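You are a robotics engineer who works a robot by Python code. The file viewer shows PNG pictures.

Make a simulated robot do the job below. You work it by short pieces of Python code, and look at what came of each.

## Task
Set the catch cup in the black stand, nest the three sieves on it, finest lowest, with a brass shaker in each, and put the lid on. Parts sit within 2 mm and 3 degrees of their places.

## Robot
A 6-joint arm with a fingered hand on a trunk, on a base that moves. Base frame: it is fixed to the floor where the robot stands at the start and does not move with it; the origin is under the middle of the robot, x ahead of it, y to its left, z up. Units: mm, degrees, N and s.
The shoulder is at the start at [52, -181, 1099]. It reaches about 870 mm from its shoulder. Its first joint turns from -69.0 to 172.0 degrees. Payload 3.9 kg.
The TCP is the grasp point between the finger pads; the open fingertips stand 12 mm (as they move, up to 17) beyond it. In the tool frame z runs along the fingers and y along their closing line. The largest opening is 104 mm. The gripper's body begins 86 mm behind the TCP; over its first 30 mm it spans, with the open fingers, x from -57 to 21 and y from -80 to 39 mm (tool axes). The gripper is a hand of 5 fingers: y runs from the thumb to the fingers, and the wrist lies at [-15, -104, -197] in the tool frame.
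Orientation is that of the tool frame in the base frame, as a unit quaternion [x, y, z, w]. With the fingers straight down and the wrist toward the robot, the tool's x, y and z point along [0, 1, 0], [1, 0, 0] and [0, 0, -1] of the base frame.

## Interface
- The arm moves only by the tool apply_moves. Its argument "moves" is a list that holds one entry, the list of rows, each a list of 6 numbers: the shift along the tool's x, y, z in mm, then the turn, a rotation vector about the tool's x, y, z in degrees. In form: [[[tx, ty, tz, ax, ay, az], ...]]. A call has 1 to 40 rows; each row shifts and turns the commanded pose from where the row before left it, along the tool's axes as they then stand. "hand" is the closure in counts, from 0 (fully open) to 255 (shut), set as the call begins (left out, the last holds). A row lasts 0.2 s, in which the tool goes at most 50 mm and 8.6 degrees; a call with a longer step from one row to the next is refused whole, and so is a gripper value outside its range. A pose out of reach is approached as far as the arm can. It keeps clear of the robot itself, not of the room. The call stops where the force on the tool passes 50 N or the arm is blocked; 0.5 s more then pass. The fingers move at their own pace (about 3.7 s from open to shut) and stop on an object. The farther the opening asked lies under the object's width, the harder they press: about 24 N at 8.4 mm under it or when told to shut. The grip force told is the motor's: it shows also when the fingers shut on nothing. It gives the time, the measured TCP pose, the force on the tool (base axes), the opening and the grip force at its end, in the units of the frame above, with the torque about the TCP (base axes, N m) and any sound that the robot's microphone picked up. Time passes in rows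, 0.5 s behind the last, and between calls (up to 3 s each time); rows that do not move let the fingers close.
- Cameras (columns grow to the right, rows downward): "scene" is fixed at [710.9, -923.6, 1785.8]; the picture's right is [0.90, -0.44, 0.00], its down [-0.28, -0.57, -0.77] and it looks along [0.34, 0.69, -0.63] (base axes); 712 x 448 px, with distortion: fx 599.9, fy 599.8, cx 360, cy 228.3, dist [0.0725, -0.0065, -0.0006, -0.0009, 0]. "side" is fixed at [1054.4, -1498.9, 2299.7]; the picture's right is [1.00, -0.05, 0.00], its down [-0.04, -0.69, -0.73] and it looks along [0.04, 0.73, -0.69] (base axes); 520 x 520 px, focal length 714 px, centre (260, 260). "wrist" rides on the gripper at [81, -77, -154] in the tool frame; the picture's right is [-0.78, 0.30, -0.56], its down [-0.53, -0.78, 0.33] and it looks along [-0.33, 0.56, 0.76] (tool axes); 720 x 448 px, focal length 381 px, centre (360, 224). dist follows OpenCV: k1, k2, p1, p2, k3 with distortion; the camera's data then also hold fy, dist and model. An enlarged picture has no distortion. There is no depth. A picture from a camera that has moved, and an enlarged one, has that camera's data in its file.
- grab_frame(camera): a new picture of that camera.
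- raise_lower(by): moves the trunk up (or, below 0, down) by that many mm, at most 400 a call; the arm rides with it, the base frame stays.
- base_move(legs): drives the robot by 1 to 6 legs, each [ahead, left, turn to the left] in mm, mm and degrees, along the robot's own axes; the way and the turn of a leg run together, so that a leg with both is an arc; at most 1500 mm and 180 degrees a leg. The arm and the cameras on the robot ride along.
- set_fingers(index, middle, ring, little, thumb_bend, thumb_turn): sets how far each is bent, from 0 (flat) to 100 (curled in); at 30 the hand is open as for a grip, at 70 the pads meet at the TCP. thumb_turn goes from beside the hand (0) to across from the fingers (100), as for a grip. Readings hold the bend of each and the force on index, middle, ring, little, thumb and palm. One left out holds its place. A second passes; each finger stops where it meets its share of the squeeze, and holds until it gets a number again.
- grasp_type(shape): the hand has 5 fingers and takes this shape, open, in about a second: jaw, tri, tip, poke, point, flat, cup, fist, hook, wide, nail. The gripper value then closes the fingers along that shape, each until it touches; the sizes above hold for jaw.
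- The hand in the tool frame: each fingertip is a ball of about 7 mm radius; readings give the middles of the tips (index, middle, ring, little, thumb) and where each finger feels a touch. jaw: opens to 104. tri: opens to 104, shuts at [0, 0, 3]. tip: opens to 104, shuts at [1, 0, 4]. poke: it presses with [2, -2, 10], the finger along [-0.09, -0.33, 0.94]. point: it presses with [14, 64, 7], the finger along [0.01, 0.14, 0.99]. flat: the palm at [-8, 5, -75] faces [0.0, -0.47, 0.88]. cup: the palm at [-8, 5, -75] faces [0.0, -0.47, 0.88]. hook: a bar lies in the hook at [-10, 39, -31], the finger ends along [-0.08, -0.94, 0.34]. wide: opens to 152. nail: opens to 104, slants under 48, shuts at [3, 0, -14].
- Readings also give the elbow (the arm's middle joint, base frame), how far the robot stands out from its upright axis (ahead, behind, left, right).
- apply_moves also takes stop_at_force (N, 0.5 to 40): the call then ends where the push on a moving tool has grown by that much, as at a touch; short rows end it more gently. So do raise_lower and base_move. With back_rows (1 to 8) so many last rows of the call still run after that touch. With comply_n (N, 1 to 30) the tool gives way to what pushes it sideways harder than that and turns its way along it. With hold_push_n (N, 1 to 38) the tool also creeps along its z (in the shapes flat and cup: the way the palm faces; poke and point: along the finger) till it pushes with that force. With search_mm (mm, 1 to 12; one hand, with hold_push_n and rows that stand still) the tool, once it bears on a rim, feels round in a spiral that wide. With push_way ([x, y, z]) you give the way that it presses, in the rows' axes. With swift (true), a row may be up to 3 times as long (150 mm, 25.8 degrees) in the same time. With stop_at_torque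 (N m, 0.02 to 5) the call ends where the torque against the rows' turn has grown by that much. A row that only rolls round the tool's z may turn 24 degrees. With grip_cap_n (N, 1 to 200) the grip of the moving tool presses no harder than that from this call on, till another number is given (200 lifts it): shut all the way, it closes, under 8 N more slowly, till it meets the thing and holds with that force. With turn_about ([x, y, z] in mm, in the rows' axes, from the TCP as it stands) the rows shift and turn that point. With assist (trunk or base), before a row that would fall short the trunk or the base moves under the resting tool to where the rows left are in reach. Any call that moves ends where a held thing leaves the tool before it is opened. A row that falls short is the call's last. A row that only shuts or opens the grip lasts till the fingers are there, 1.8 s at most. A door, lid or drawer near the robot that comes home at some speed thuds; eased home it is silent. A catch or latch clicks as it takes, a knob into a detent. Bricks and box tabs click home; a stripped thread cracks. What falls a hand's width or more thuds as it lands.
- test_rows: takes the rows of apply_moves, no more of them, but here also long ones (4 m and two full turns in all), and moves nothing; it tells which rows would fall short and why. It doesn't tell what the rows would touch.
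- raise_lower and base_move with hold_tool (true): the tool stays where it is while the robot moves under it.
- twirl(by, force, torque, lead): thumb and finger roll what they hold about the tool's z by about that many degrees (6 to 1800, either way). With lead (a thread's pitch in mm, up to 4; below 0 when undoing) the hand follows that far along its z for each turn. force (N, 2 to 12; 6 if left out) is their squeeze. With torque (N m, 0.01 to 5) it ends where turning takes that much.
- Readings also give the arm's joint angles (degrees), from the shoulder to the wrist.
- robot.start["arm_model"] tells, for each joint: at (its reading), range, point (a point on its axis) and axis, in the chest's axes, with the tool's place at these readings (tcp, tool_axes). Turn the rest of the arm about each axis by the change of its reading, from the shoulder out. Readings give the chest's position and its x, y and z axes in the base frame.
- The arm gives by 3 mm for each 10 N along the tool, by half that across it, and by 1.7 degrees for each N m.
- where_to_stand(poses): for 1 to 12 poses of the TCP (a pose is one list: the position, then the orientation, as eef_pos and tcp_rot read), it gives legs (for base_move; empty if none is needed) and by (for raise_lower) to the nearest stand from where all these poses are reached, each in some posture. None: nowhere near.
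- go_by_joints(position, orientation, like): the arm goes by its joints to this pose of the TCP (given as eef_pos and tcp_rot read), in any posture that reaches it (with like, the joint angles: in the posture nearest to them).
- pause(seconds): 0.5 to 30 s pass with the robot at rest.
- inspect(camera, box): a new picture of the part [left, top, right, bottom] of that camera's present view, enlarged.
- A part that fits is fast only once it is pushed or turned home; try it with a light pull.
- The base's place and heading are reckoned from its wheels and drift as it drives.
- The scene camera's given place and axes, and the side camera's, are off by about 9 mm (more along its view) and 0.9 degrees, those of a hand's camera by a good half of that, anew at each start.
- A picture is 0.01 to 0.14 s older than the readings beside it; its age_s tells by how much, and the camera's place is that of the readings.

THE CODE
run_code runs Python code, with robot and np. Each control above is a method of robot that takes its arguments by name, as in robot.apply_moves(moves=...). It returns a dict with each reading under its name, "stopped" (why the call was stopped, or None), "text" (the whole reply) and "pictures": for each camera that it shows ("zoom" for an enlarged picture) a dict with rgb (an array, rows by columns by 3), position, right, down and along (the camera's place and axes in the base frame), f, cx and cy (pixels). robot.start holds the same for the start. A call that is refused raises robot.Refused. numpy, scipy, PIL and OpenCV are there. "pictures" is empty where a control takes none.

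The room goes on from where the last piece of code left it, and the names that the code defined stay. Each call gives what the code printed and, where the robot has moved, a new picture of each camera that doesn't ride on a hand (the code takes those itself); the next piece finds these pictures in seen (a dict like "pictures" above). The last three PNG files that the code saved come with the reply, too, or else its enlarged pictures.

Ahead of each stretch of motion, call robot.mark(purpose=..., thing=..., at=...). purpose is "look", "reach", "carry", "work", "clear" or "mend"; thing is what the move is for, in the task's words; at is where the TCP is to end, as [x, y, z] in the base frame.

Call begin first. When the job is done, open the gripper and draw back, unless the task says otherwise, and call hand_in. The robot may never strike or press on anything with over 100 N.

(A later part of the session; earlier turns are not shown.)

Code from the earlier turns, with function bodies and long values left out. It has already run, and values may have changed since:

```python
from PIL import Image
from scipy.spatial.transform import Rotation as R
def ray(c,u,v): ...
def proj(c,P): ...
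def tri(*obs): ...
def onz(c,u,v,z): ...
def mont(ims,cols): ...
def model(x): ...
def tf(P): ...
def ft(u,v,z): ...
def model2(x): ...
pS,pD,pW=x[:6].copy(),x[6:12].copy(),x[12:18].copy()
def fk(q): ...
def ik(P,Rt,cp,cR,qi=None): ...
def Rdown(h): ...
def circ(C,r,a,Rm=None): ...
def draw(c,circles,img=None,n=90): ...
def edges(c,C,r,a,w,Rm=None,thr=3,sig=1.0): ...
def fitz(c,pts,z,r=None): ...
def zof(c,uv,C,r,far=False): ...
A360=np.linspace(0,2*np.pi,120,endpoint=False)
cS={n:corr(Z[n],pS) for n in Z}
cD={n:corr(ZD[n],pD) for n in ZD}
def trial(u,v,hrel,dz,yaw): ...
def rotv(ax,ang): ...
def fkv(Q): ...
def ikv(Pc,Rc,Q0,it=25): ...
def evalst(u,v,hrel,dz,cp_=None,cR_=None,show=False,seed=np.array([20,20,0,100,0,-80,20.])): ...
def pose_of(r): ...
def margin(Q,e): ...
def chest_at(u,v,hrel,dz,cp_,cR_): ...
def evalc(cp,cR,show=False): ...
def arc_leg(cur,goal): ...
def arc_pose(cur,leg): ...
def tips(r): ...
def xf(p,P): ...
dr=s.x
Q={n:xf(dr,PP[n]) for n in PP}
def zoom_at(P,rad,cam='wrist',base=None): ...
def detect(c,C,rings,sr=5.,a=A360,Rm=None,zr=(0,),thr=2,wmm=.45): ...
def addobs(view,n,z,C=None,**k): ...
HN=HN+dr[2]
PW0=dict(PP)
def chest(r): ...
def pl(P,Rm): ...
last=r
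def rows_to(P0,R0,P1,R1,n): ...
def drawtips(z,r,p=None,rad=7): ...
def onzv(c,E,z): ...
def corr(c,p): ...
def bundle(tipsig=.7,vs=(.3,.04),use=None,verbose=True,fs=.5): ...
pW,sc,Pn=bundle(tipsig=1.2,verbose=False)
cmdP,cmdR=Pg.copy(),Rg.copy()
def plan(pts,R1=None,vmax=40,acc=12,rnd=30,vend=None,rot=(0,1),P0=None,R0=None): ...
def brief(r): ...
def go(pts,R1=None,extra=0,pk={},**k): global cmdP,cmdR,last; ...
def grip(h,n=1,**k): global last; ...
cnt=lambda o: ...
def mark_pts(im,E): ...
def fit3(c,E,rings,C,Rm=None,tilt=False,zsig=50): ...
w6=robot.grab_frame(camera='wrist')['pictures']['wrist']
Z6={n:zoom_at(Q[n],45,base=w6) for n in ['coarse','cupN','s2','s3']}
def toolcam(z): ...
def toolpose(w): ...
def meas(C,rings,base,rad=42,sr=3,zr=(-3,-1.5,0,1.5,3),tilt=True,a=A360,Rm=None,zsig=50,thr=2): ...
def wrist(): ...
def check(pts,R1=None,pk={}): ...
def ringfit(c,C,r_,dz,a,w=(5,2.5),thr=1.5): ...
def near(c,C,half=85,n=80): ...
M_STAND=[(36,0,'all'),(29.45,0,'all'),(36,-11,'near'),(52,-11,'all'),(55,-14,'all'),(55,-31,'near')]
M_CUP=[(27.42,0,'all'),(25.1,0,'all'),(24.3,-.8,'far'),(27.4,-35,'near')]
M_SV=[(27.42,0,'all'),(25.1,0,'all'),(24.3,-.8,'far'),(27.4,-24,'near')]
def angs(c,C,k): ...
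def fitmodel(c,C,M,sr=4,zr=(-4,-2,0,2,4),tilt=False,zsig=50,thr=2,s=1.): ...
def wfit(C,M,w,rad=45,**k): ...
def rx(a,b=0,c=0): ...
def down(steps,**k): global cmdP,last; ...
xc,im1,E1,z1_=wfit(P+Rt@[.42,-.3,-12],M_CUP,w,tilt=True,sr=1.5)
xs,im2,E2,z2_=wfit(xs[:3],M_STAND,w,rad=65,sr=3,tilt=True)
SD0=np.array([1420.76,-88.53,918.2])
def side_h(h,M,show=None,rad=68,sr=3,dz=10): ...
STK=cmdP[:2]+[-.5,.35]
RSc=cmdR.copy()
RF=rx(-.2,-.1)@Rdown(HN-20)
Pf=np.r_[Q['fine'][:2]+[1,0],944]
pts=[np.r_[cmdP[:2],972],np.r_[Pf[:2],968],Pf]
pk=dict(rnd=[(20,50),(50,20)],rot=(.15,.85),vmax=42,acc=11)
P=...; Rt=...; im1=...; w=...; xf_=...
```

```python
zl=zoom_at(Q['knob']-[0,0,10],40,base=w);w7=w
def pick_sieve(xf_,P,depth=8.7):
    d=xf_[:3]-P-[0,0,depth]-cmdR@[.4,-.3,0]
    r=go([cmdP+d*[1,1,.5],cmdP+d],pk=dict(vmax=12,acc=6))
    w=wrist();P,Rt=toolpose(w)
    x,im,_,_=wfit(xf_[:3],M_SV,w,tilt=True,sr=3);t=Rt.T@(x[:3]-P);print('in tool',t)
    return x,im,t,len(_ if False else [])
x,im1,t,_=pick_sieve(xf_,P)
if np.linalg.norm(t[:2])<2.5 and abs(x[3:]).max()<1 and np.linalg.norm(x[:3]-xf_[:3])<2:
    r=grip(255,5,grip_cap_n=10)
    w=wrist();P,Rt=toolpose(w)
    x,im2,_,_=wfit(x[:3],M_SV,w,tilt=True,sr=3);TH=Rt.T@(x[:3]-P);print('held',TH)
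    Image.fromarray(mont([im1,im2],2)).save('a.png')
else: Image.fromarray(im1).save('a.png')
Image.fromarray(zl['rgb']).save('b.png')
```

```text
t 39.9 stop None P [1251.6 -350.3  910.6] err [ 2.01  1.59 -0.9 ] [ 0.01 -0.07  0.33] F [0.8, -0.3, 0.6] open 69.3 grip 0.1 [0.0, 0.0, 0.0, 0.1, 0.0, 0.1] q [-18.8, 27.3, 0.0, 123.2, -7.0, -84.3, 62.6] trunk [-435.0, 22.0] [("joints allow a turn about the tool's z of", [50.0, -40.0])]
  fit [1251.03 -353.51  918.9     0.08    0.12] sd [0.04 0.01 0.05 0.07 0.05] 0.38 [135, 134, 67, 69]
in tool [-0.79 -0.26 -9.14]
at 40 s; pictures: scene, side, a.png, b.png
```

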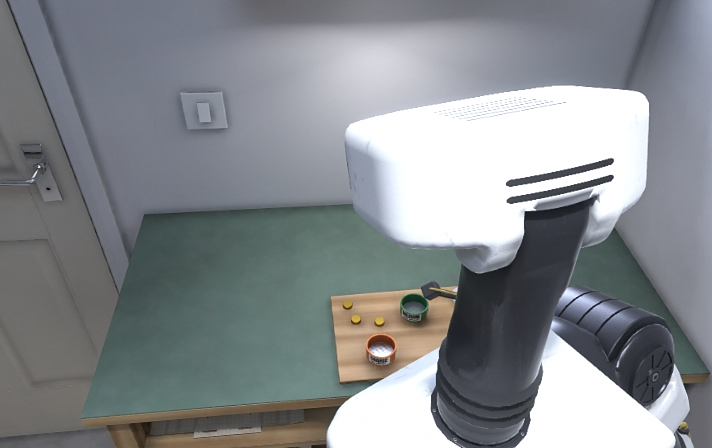

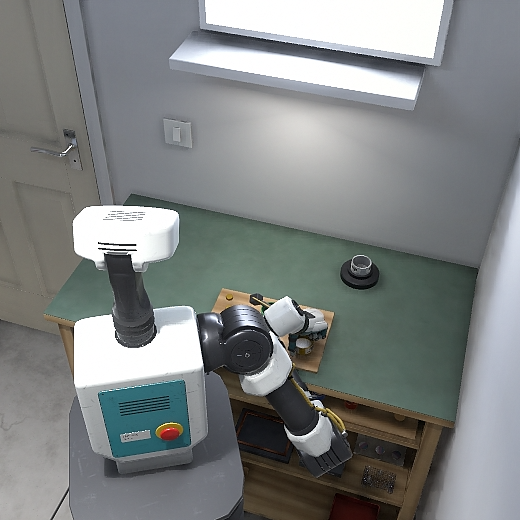

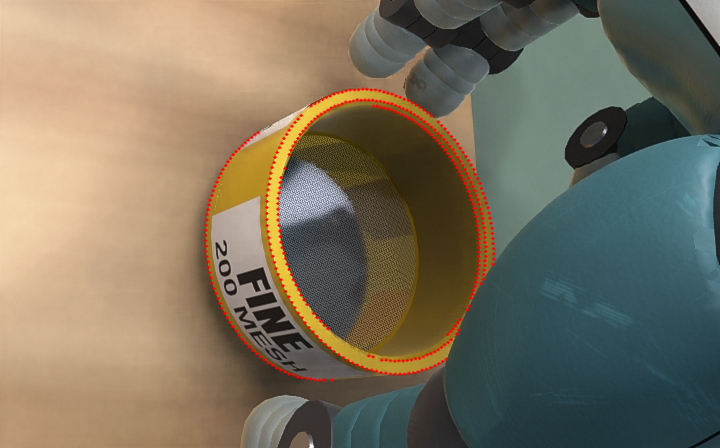

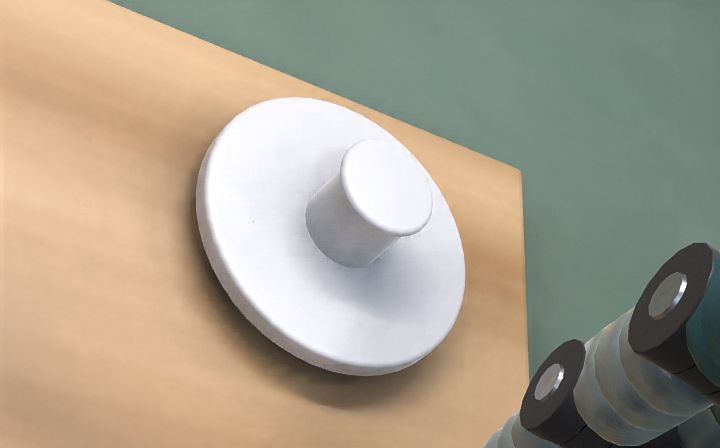

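```python
def grip_sieve(x):
    global TH
    r=grip(255,5,grip_cap_n=10)
    w=wrist();P,Rt=toolpose(w)
    x,im2,_,_=wfit(x[:3],M_SV,w,tilt=True,sr=3.5);TH=Rt.T@(x[:3]-P);print('held',TH)
    return 45<r['opening']<52 and abs(x[3:]).max()<2
def align(Mheld,Clow,Mlow,show='a.png',sr=3.5):
    w=wrist();P,Rt=toolpose(w)
    xh,im1,_,_=wfit(P+Rt@TH,Mheld,w,tilt=True,sr=1.5)
    xl,im2,_,_=wfit(Clow,Mlow,w,tilt=False,sr=sr)
    xs,im3,_,_=wfit([1443,-91.3,910.4],M_STAND,w,rad=65,sr=3.5,tilt=True)
    print('held-low',xh-xl,'low-stand',xl-xs)
    if show: Image.fromarray(mont([im1,im2],2)).save(show)
    return xh,xl,xs
if grip_sieve(x):
    pts=[np.r_[cmdP[:2]+[2,4],966],np.r_[STK,988],np.r_[STK,970]];pk=dict(rnd=[(22,40),(60,15)],rot=(.1,.85),vmax=42,acc=11)
    if check(pts,RSc,pk):
        robot.mark(purpose='carry',thing='fine sieve',at=[float(STK[0]),float(STK[1]),950])
        r=go(pts,RSc,pk=pk)
        xh,xl,xs=align(M_SV,[1443.4,-91.7,935.3],M_CUP[:3])
        side_h((xh-xs)[2],M_SV,'b.png',dz=25,rad=75)
```

```text
t 42.2 stop None P [1251.5 -350.3  910.8] err [ 1.91  1.59 -0.7 ] [ 0.01 -0.07  0.33] F [-0.5, 0.0, 0.6] open 47.8 grip 9.6 [5.2, 4.3, 0.1, 0.1, 9.4, 0.0] q [-18.8, 27.3, 0.0, 123.3, -7.0, -84.3, 62.6] trunk [-435.0, 22.0] [('mean force', [-0.01, 0.1, 0.09]), ('touch', [[6.7, 25.2, 3.5], [-8.4, 25.1, 3.7], None, None, [-1.2, -28.1, 3.1]]), ("joints allow a turn about the tool's z of", [50.0, -40.0])]
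tips [[9.3, 29.7, 4.1], [-8.8, 31.4, 3.7], [-24.3, -6.2, -63.8], [-36.3, -5.8, -69.0], [0.6, -33.2, 2.8]]
  fit [1251.64 -353.39  919.11   -0.23   -0.22] sd [0.05 0.02 0.06 0.08 0.05] 0.39 [122, 126, 60, 57]
held [-1.19  0.38 -9.14]
13 rows; margin [26. 24. 22. 18. 17. 17. 18. 19. 20. 21. 20. 16. 15.] max dq 12.9 every row is in reach
t 45.3 stop None P [1444.8  -89.3  968.3] err [ 1.38  2.4  -1.7 ] [-0.23  0.03  0.26] F [0.1, 0.2, 0.4] open 47.2 grip 9.7 [5.2, 4.4, 0.0, 0.0, 9.6, 0.0] q [44.0, 34.8, 0.0, 45.9, 13.1, -59.2, 18.8] trunk [-435.0, 22.0] [('touch', [[6.3, 24.9, 4.2], [-8.1, 26.1, 4.1], None, None, [-1.1, -27.1, 3.2]]), ("joints allow a turn about the tool's z of", [40.0, -30.0])]
  fit [1445.41  -89.66  976.39   -0.28    0.01] sd [0.05 0.02 0.07 0.08 0.05] 0.39 [124, 117, 59, 55]
  fit [1443.93  -92.32  935.83    0.      0.  ] sd [0.05 0.02 0.09 0.   0.  ] 0.52 [106, 93, 45]
  fit [1443.62  -91.87  910.52    0.05    0.04] sd [0.02 0.01 0.05 0.04 0.04] 0.43 [119, 114, 67, 129, 133, 60]
held-low [ 1.48  2.66 40.56 -0.28  0.01] low-stand [ 0.31 -0.45 25.31 -0.05 -0.04]
  fit [1420.77  -88.57  918.2    -0.      0.  ] sd [0.01 0.02 0.01 0.   0.  ] 0.54 [113, 93, 65, 98, 124, 45]
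  fit [1422.58  -87.14  983.55   -0.     -0.  ] sd [0.02 0.02 0.01 0.   0.  ] 0.56 [109, 105, 43, 48]
side offset at h 65.86895779182066 [ 1.86  1.39 65.87]
at 45 s; pictures: scene, side, a.png, b.png
```

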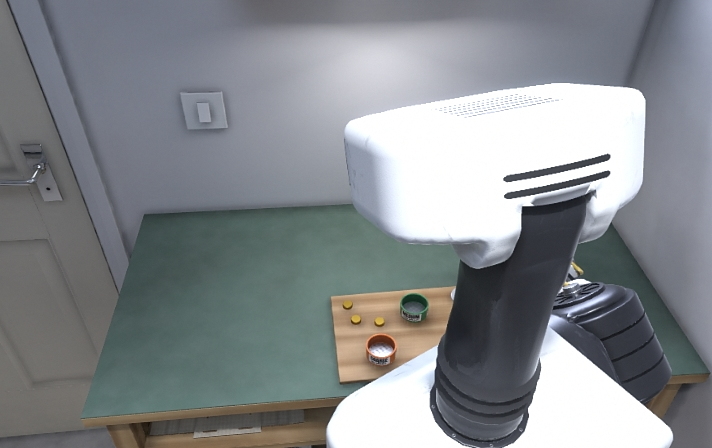

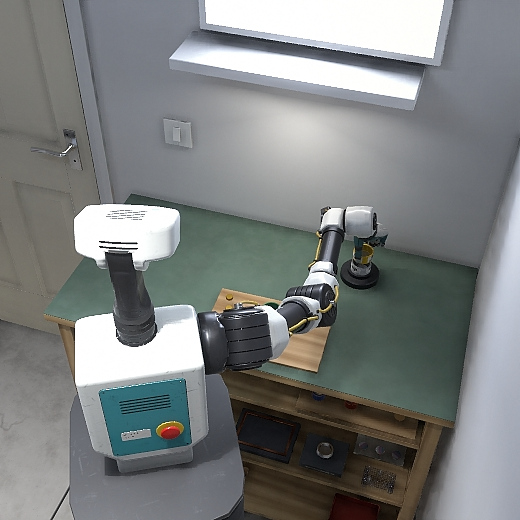

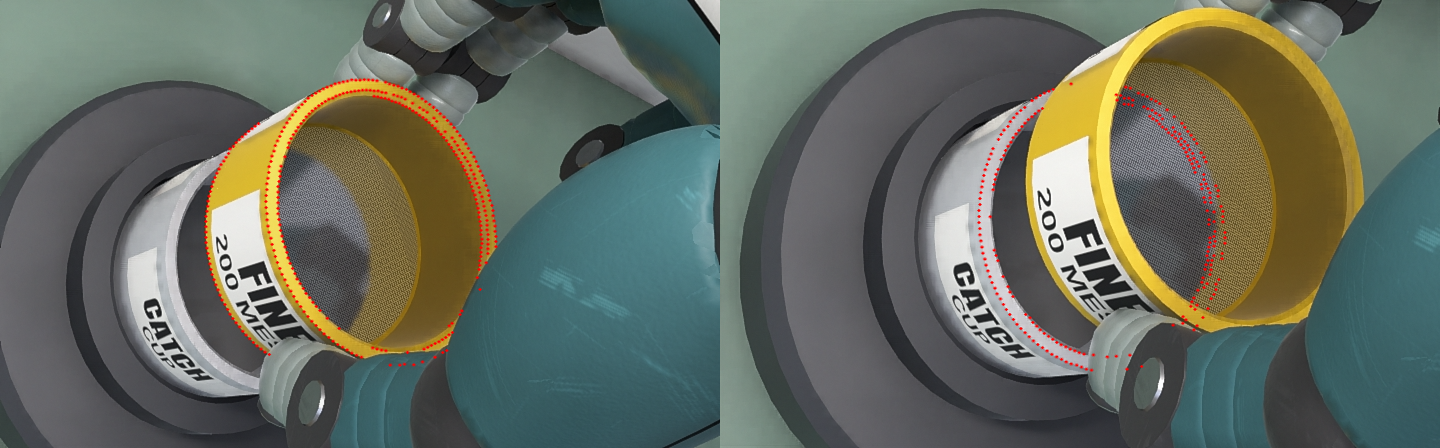

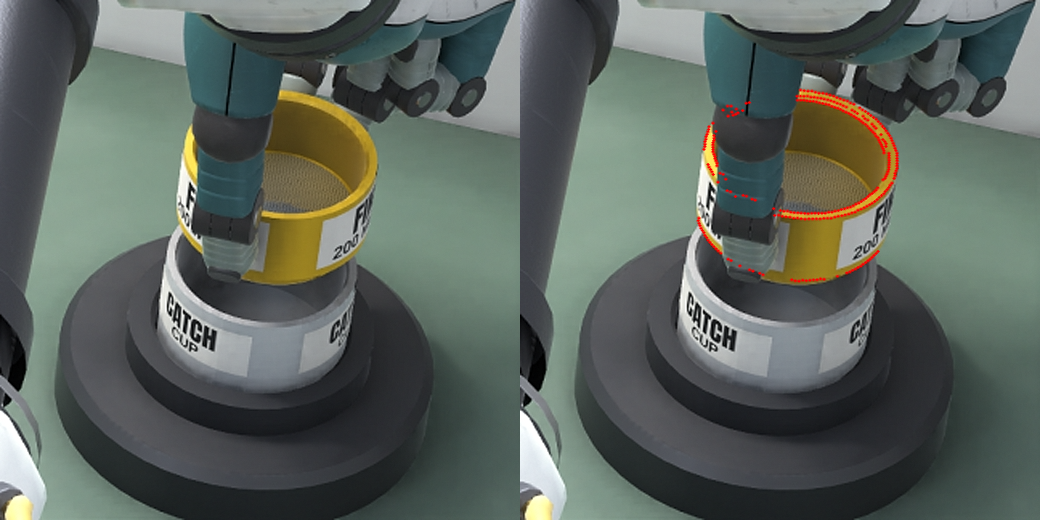

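```python
def nest(xh,xl,Mh,Ml,seat=24,mouth=31.5):
    d=xh-xl
    r=go([cmdP+[-d[0],-d[1],mouth-d[2]]],pk=dict(vmax=6,acc=4))
    xh,xl,xs=align(Mh,xl[:3],Ml);d=xh-xl
    if np.linalg.norm(d[:2])>1.2 or abs(d[2]-mouth)>2: print('not centred');return xh,xl,xs
    L=d[2]-seat+1.6
    r=down([np.r_[-d[:2],-1]]+[(L-3)/3]*3+[1,1,0,0],stop_at_force=4)
    return align(Mh,xl[:3],Ml)
xh,xl,xs=nest(xh,xl,M_SV,M_CUP[:3]);print(xh-xs)
side_h(48.8,M_SV,'b.png',dz=20,rad=72)
```

```text
t 47.0 stop None P [1442.9  -93.6  959.9] err [ 0.95  0.76 -1.04] [-0.2   0.14  0.15] F [0.3, -0.9, -0.7] open 47.2 grip 10.2 [5.2, 4.4, 0.1, 0.1, 9.5, 0.0] q [41.6, 35.0, 0.0, 48.1, 13.6, -59.1, 19.9] trunk [-435.0, 22.0] [('touch', [[6.8, 25.3, 4.3], [-7.7, 26.1, 3.9], None, None, [-1.2, -28.0, 3.5]]), ("joints allow a turn about the tool's z of", [40.0, -30.0])]
  fit [1444.35  -93.89  968.43   -0.08   -0.06] sd [0.05 0.02 0.07 0.08 0.06] 0.39 [126, 117, 60, 54]
  fit [1450.46  -89.23  930.34    0.     -0.  ] sd [0.08 0.03 0.11 0.   0.  ] 0.59 [81, 81, 43]
  fit [1444.84  -91.18  910.23   -0.01   -0.01] sd [0.02 0.01 0.05 0.04 0.04] 0.44 [112, 116, 67, 124, 127, 60]
held-low [-6.11 -4.66 38.09 -0.08 -0.06] low-stand [ 5.62  1.95 20.11  0.01  0.01]
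not centred
[-0.49 -2.71 58.2  -0.07 -0.05]
  fit [1420.76  -88.46  918.2    -0.      0.  ] sd [0.01 0.02 0.01 0.   0.  ] 0.55 [105, 91, 66, 104, 131, 46]
  fit [1422.87  -84.69  966.61    0.     -0.  ] sd [0.03 0.03 0.01 0.   0.  ] 0.76 [55, 65, 12, 40]
side offset at h 48.8 [ 2.24  3.74 48.8 ]
at 47 s; pictures: scene, side, a.png, b.png
```

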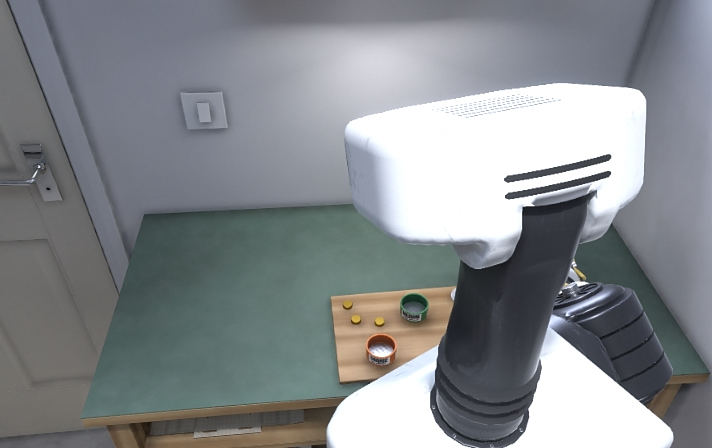

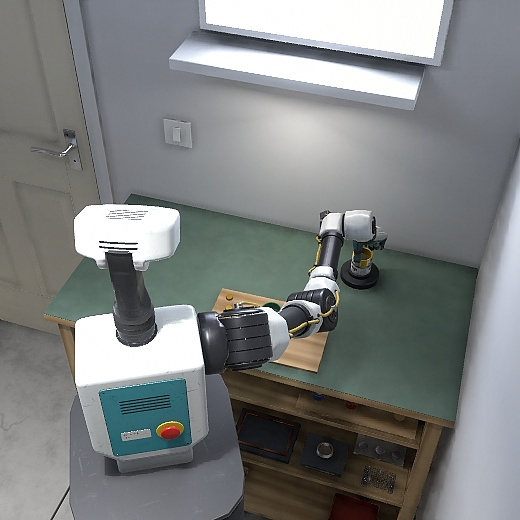

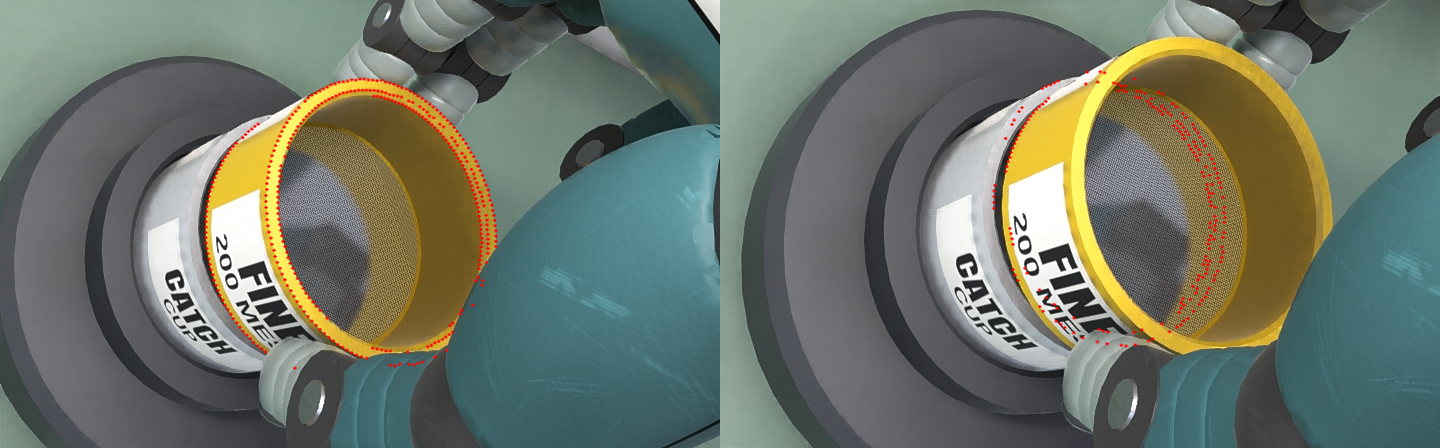

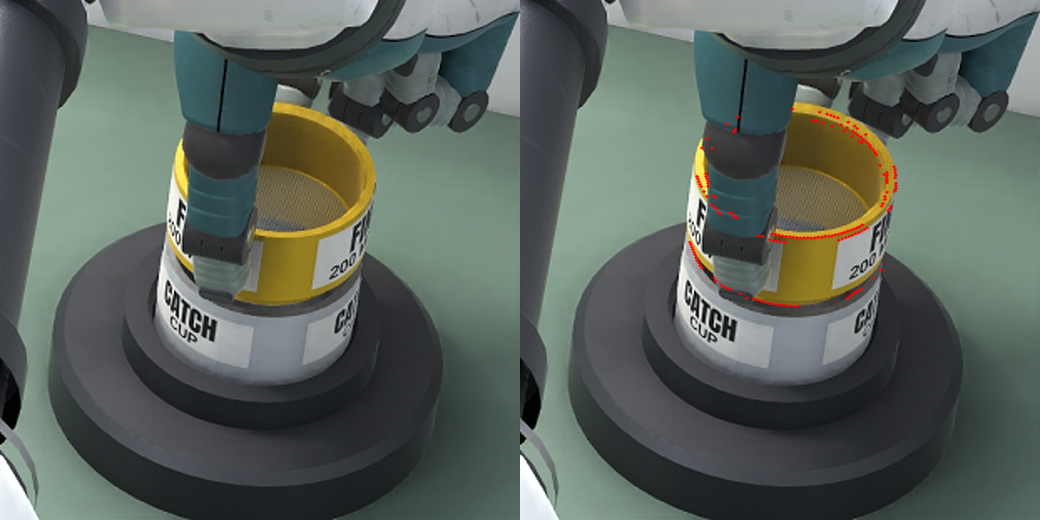

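```python
LS=np.array([.31,-.45,25.3])
def rel(Mh,show='a.png'):
    w=wrist();P,Rt=toolpose(w)
    xh,im1,_,_=wfit(P+Rt@TH,Mh,w,tilt=True,sr=1.5,zr=(-1,0,1))
    xs,im3,_,_=wfit([1443.5,-91.3,910.4],M_STAND,w,rad=65,sr=3.5,tilt=True)
    d=(xh-xs)[:3]-LS;print('held-stand',xh-xs,'held-low',d,'in tool',Rt.T@(xh[:3]-P))
    if show: Image.fromarray(mont([im1,im3],2)).save(show)
    return d,xh-xs
r=go([cmdP+[.8,2.2,-1.8]],pk=dict(vmax=3,acc=2))
d,hs=rel(M_SV)
def seat(d,Mh,h=24,F=4):
    L=d[2]-h+1.6
    r=down([np.r_[-d[:2],-1]]+[(L-3)/3]*3+[1,1,0,0],stop_at_force=F)
    return rel(Mh)
if np.linalg.norm(d[:2])<1.0:
    d,hs=seat(d,M_SV);side_h(48.8,M_SV,'b.png',dz=20,rad=72)
```

```text
t 47.8 stop None P [1443.1  -92.3  956.8] err [ 0.35 -0.14 -2.34] [-0.31  0.18  0.37] F [0.0, 0.3, -0.5] open 47.2 grip 10.1 [5.3, 4.3, 0.0, 0.0, 9.4, 0.1] q [42.5, 34.7, 0.0, 46.3, 13.3, -58.2, 19.4] trunk [-435.0, 22.0] [('touch', [[6.6, 25.4, 3.8], [-8.2, 26.0, 3.1], None, None, [0.5, -27.6, 3.3]]), ("joints allow a turn about the tool's z of", [40.0, -30.0])]
  fit [1443.9   -93.23  965.94   -0.16   -0.05] sd [0.04 0.02 0.06 0.08 0.05] 0.39 [125, 122, 61, 52]
  fit [1443.78  -92.47  910.57   -0.03    0.08] sd [0.02 0.01 0.05 0.04 0.04] 0.44 [112, 111, 68, 126, 127, 61]
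held-stand [ 0.12 -0.76 55.37 -0.12 -0.13] held-low [-0.19 -0.31 30.07] in tool [-0.86  0.38 -8.93]
t 49.8 stop None P [1444.7  -92.2  951.1] err [ 1.76 -0.35 -0.37] [-0.17  0.25  0.37] F [-0.2, -0.2, 1.2] open 47.2 grip 9.9 [5.5, 4.2, 0.1, 0.1, 9.6, 0.1] q [43.0, 34.4, 0.0, 44.3, 13.1, -56.7, 19.0] trunk [-435.0, 22.0] [('mean force', [-0.24, -0.04, 1.33]), ('touch', [[7.5, 24.9, 4.3], [-7.8, 25.5, 3.9], None, None, [0.0, -28.1, 3.2]]), ("joints allow a turn about the tool's z of", [40.0, -30.0])]
  fit [1445.07  -93.05  958.89   -0.07    0.09] sd [0.05 0.02 0.07 0.08 0.05] 0.41 [126, 122, 60, 51]
  fit [1444.08  -92.93  909.54   -0.09   -0.04] sd [0.02 0.01 0.05 0.04 0.03] 0.43 [110, 118, 69, 118, 125, 59]
held-stand [ 0.99 -0.13 49.35  0.02  0.13] held-low [ 0.68  0.32 24.05] in tool [-0.9   0.47 -9.07]
  fit [1420.76  -88.44  918.2    -0.     -0.  ] sd [0.01 0.02 0.01 0.   0.  ] 0.54 [109, 97, 67, 106, 129, 46]
  fit [1421.9   -88.62  966.61    0.     -0.  ] sd [0.02 0.02 0.01 0.   0.  ] 0.52 [106, 93, 41, 55]
side offset at h 48.8 [ 1.14 -0.21 48.8 ]
at 50 s; pictures: scene, side, a.png, b.png
```

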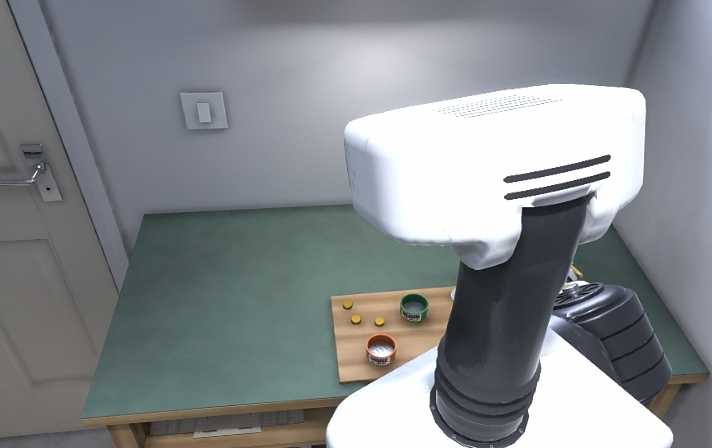

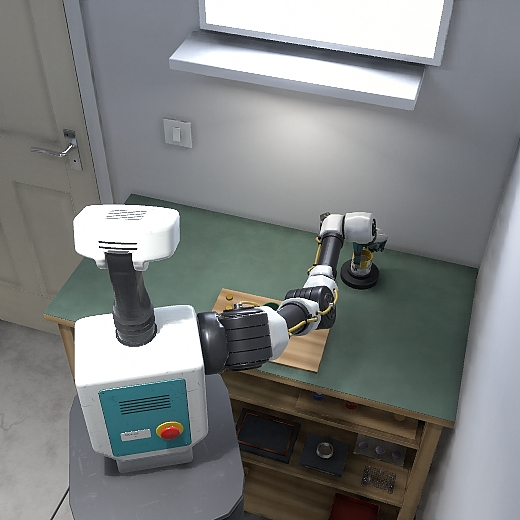

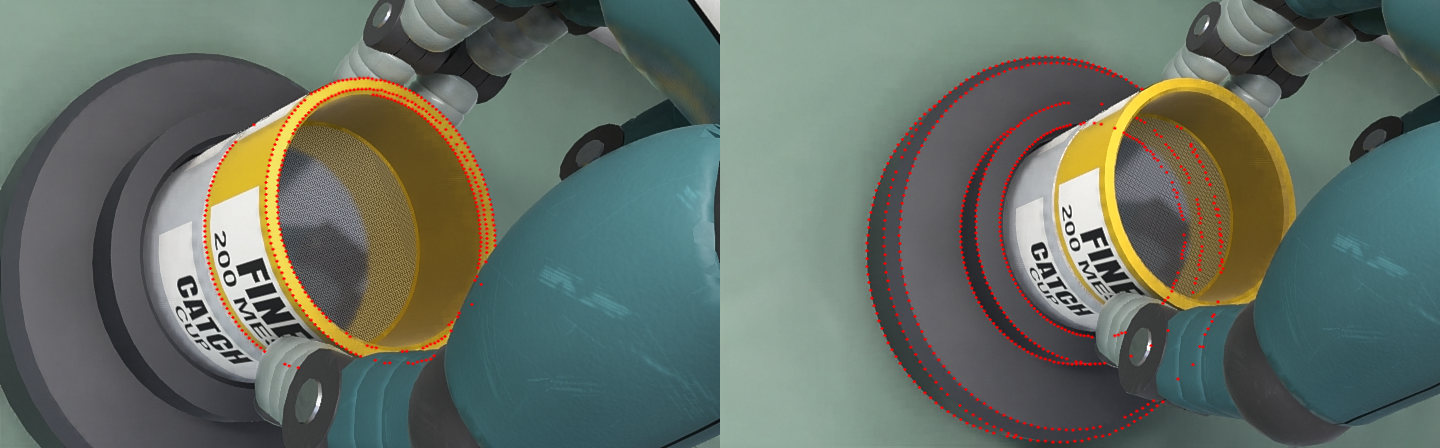

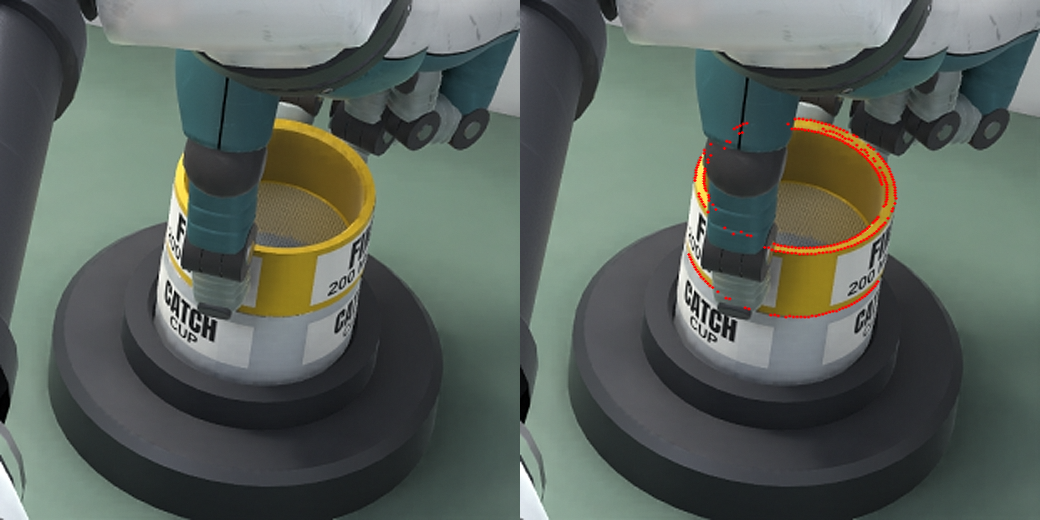

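```python
LS=np.array([1.0,-.13,49.35]);print('cmd',cmdP)
def leave(thing,nxt,Pn,Rn,zup,at,op=68,zn=None):
    global cmdP,cmdR,last
    pts=[np.r_[cmdP[:2],zup],np.r_[Pn[:2],Pn[2]+30 if zn is None else zn],Pn];pk=dict(rnd=[(15,50),(60,25)],rot=(.12,.88),vmax=42,acc=11)
    if not check(pts,Rn,pk): return None
    robot.mark(purpose='clear',thing=thing,at=[float(a) for a in pts[0]])
    grip(cnt(op),2)
    robot.mark(purpose='reach',thing=nxt,at=[float(a) for a in at])
    return go(pts,Rn,pk=pk)
c=corr(Z6['s3'],pW);C=np.array([1107.2,-232.7,897.99])
print([ringfit(c,C,*k) for k in [(9,0,A360),(10,-1,near(c,C)),(10,-7,near(c,C))]])
tc=toolcam(w6);o,dd=ray(tc,477,257);print('ring knuckle',o+dd*(-19-o[0])/dd[0])
R1=rx(-.15,-.1)@Rdown(HN+50);P1=np.r_[Q['s1'][:2]+[.8,1],938]
r=leave('fine sieve','brass shaker',P1,R1,998,np.r_[P1[:2],902])
if r:
    w=wrist();P,Rt=toolpose(w);print('cam tcp',P)
    M_SH=[(9,0,'all'),(10,-1,'all'),(10,-7,'near')]
    x1,im1,E1,z1_=wfit(Q['s1'],M_SH,w,rad=22,sr=4,zr=(0,),zsig=.5)
    print('rel',x1[:3]-P)
    Image.fromarray(mont([w['rgb'],im1],2)).save('a.png')
    side_h(48.8,M_SV,'b.png',dz=20,rad=72)
```

```text
cmd [1442.94  -91.85  951.47]
[(np.float64(9.0), np.float64(0.0), 120, np.float64(0.05)), (np.float64(10.02), np.float64(-0.96), 80, np.float64(0.05)), (np.float64(9.95), np.float64(-7.06), 80, np.float64(0.05))]
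ring knuckle [-19.    21.1  -41.73]
14 rows; margin [15. 16. 21. 22. 23. 24. 25. 26. 28. 25. 21. 16. 14. 14.] max dq 11.2 every row is in reach
t 51.4 stop None P [1442.9  -92.8  950.6] err [-0.04 -0.95 -0.87] [-0.2   0.14  0.15] F [0.1, -0.6, 0.8] open 69.1 grip 0.1 [0.1, 0.0, 0.0, 0.1, 0.0, 0.0] q [42.9, 34.3, 0.0, 44.4, 13.1, -56.7, 19.0] trunk [-435.0, 22.0] [('mean force', [-0.13, 0.15, 0.96]), ("joints allow a turn about the tool's z of", [40.0, -30.0])]
tips [[8.1, 41.2, 4.0], [-8.1, 42.1, 4.9], [-25.6, -6.7, -56.8], [-35.6, -8.4, -61.9], [-0.3, -41.1, 2.9]]
t 55.0 stop None P [1072.6 -167.   937.8] err [ 0.92 -1.74 -0.2 ] [-0.3  -0.01  0.19] F [0.2, 0.0, 0.4] open 69.1 grip 0.1 [0.1, 0.1, 0.0, 0.0, 0.0, 0.0] q [19.6, 8.0, 0.0, 98.1, 19.9, -82.7, -16.9] trunk [-435.0, 22.0] [("joints allow a turn about the tool's z of", [150.0, -110.0])]
cam tcp [1071.49 -166.56  937.33]
  fit [1069.04 -164.65  897.46   -0.      0.  ] sd [0.03 0.07 0.13 0.   0.  ] 0.14 [160, 147, 70]
rel [ -2.45   1.91 -39.87]
  fit [1420.75  -88.44  918.2    -0.     -0.  ] sd [0.01 0.02 0.01 0.   0.  ] 0.55 [120, 99, 68, 124, 134, 47]
  fit [1422.07  -88.94  966.61    0.     -0.  ] sd [0.01 0.02 0.01 0.   0.  ] 0.54 [158, 155, 70, 68]
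side offset at h 48.8 [ 1.31 -0.54 48.8 ]
at 55 s; pictures: scene, side, a.png, b.png
```

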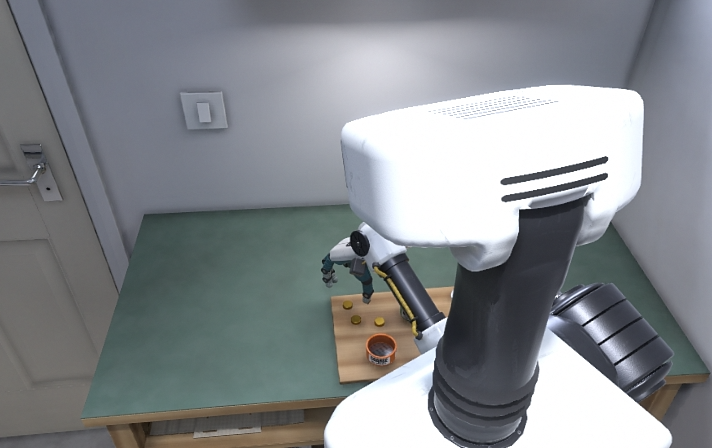

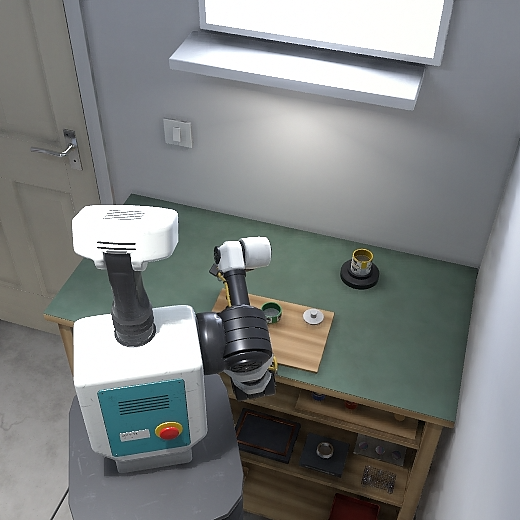

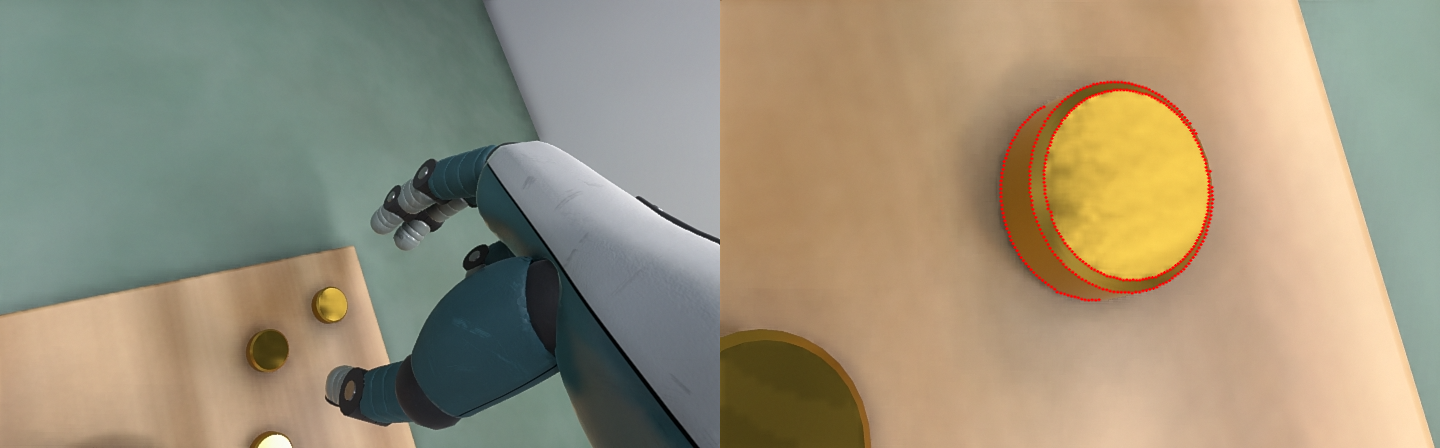

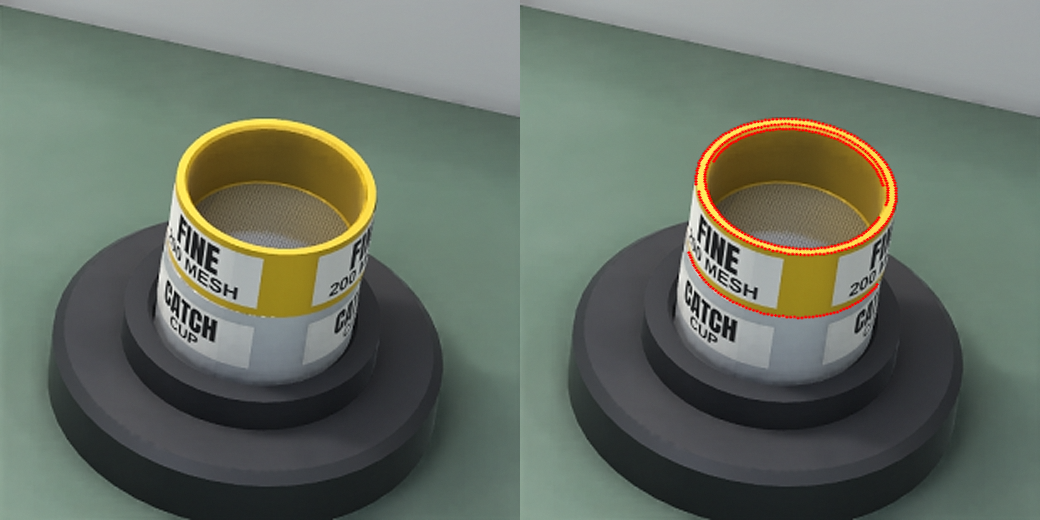

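```python
d=x1[:3]-P
r=go([cmdP+[d[0],d[1],-14],cmdP+[d[0],d[1],-28]],hand=cnt(32),pk=dict(vmax=5,acc=3))
print(r['fingertips'])
w=wrist();P,Rt=toolpose(w)
x1,im1,E1,z1_=wfit(x1[:3],M_SH,w,rad=34,sr=4,zr=(0,),zsig=1);print('in tool',Rt.T@(x1[:3]-P))
zsn=zoom_at(PW0['s1']+[0,0,15],45,cam='scene')
Image.fromarray(im1).save('a.png');Image.fromarray(zsn['rgb']).save('b.png')
```

```text
t 56.9 stop None P [1069.6 -164.2  909.2] err [ 0.37 -0.85 -0.8 ] [-0.3  -0.01  0.19] F [-1.4, -0.2, 0.2] open 29.4 grip 0.0 [0.0, 0.0, 0.0, 0.0, 0.1, 0.0] q [18.9, 7.3, 0.0, 93.9, 19.4, -78.1, -18.6] trunk [-435.0, 22.0] [("joints allow a turn about the tool's z of", [160.0, -90.0])]
[[7.4, 23.0, 3.3], [-8.4, 22.2, 4.2], [-24.4, -7.0, -56.4], [-35.6, -8.4, -61.9], [0.5, -23.5, 3.4]]
  fit [1069.04 -165.23  897.09   -0.     -0.  ] sd [0.03 0.08 0.14 0.   0.  ] 0.28 [127, 154, 69]
in tool [ 1.12 -0.93 12.07]
at 57 s; pictures: scene, side, a.png, b.png
```

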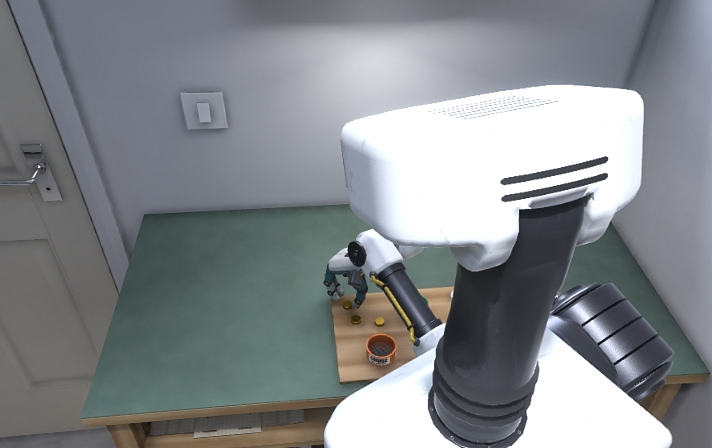

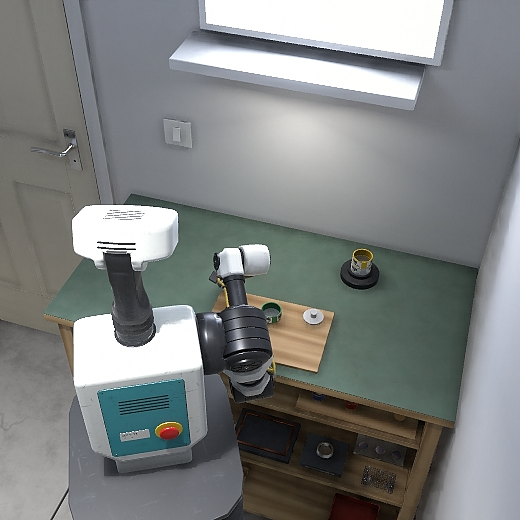

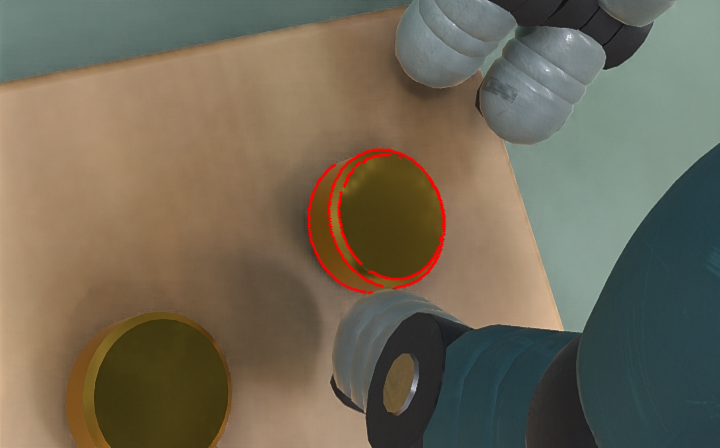

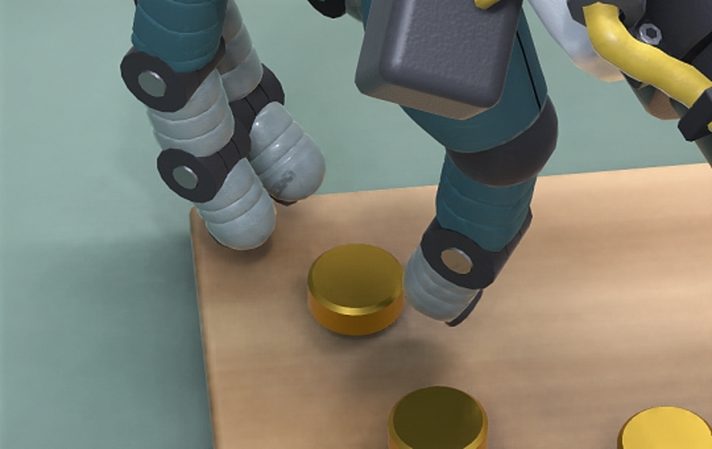

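```python
t=Rt.T@(x1[:3]-P);dl=cmdR@[t[0],t[1]+.5,0]
r=down([np.r_[dl[:2],-2.5],2.5,2,1,1,1,1,1,0,0],stop_at_force=2.5)
w=wrist();P,Rt=toolpose(w)
x1,im1,E1,z1_=wfit(x1[:3],M_SH,w,rad=34,sr=3,zr=(0,),zsig=1);print('in tool',Rt.T@(x1[:3]-P),r['fingertips'])
zsn=zoom_at(PW0['s1']+[0,0,15],45,cam='scene')
Image.fromarray(im1).save('a.png');Image.fromarray(zsn['rgb']).save('b.png')
```

```text
t 58.9 stop stopped in row 8: the force on the tool changed by as much as was asked; the commanded pose now lies on the row's line, as far along as the tool got P [1069.5 -164.7  901.7] err [ 1.07 -0.46  3.7 ] [-0.3  -0.01  0.19] F [-0.3, -0.5, -0.3] open 30.9 grip 0.0 [0.1, 0.0, 0.0, 0.0, 0.1, 0.0] q [18.3, 7.1, 0.0, 93.2, 19.3, -76.8, -18.9] trunk [-435.0, 22.0] [("joints allow a turn about the tool's z of", [160.0, -90.0]), ('stopped in row 8', "the force on the tool changed by as much as was asked; the commanded pose now lies on the row's line, as far along as the tool got")]
  fit [1069.15 -165.7   896.74   -0.     -0.  ] sd [0.03 0.08 0.13 0.   0.  ] 0.3 [145, 147, 70]
in tool [0.24 0.2  4.  ] [[8.3, 22.0, 2.4], [-8.2, 22.6, 3.5], [-25.0, -6.8, -54.9], [-35.6, -8.4, -61.9], [0.1, -24.0, 2.9]]
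at 59 s; pictures: scene, side, a.png, b.png
```

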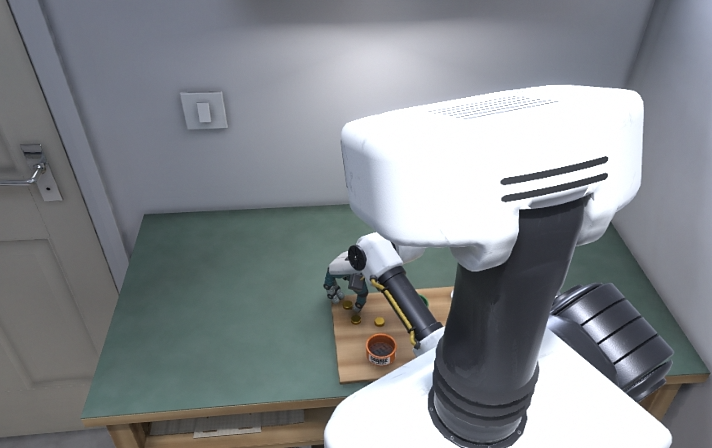

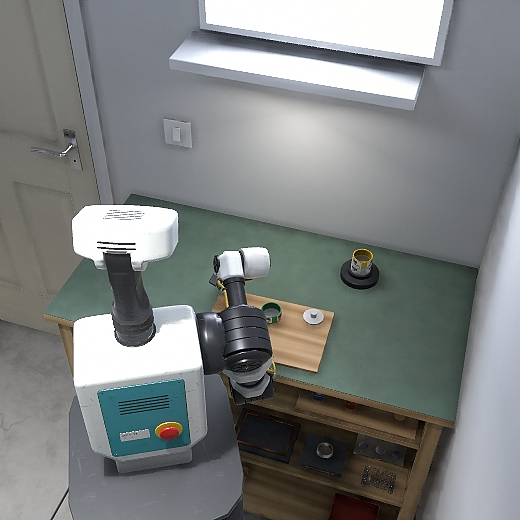

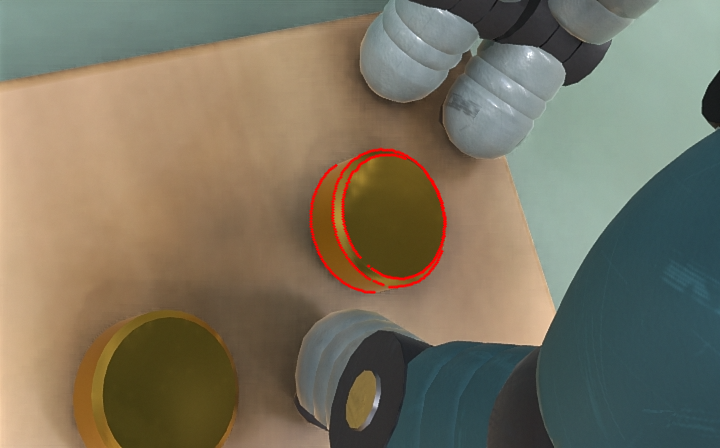

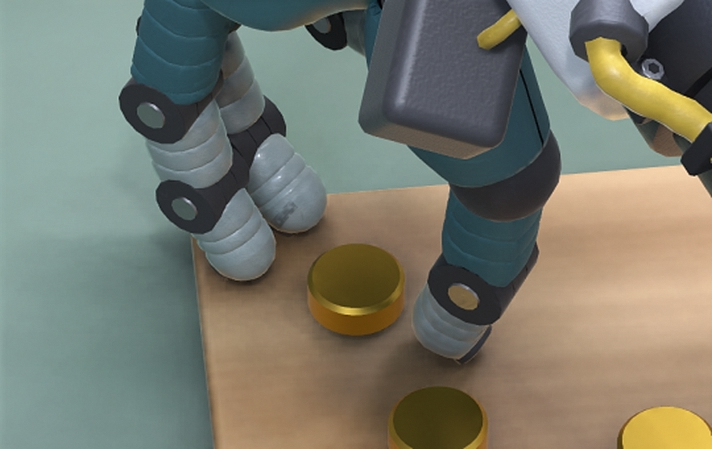

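```python
r=down([1.0,0,0,0,0,0,0],hand=255,grip_cap_n=6);print(r['fingertips'])
w=wrist();P,Rt=toolpose(w)
x1,im1,E1,z1_=wfit(x1[:3],M_SH,w,rad=34,sr=3,zr=(0,),zsig=1,tilt=True);TH=Rt.T@(x1[:3]-P);print('in tool',TH)
zsn=zoom_at(PW0['s1']+[0,0,15],45,cam='scene')
Image.fromarray(im1).save('a.png');Image.fromarray(zsn['rgb']).save('b.png')
```

```text
t 61.3 stop None P [1069.7 -164.9  901.6] err [ 1.27 -0.66  0.9 ] [-0.18  0.02  0.19] F [1.0, -0.3, 2.3] open 11.3 grip 6.0 [3.9, 2.4, 0.0, 0.0, 6.4, 0.0] q [18.3, 7.2, 0.0, 93.2, 19.3, -76.7, -19.0] trunk [-435.0, 22.0] [('mean force', [-0.09, 0.06, 3.0]), ('touch', [[7.3, 8.9, 6.7], [-5.8, 8.8, 4.7], None, None, [0.1, -8.8, 6.4]]), ("joints allow a turn about the tool's z of", [160.0, -90.0])]
[[9.9, 13.2, 3.4], [-8.8, 12.5, 2.5], [-25.6, -6.1, -65.6], [-37.1, -6.6, -69.8], [0.8, -13.3, 3.3]]
  fit [1068.52 -164.48  896.85   -0.18    0.12] sd [0.05 0.13 0.2  0.21 0.24] 0.31 [102, 93, 52]
in tool [0.36 1.75 3.72]
at 61 s; pictures: scene, side, a.png, b.png
```

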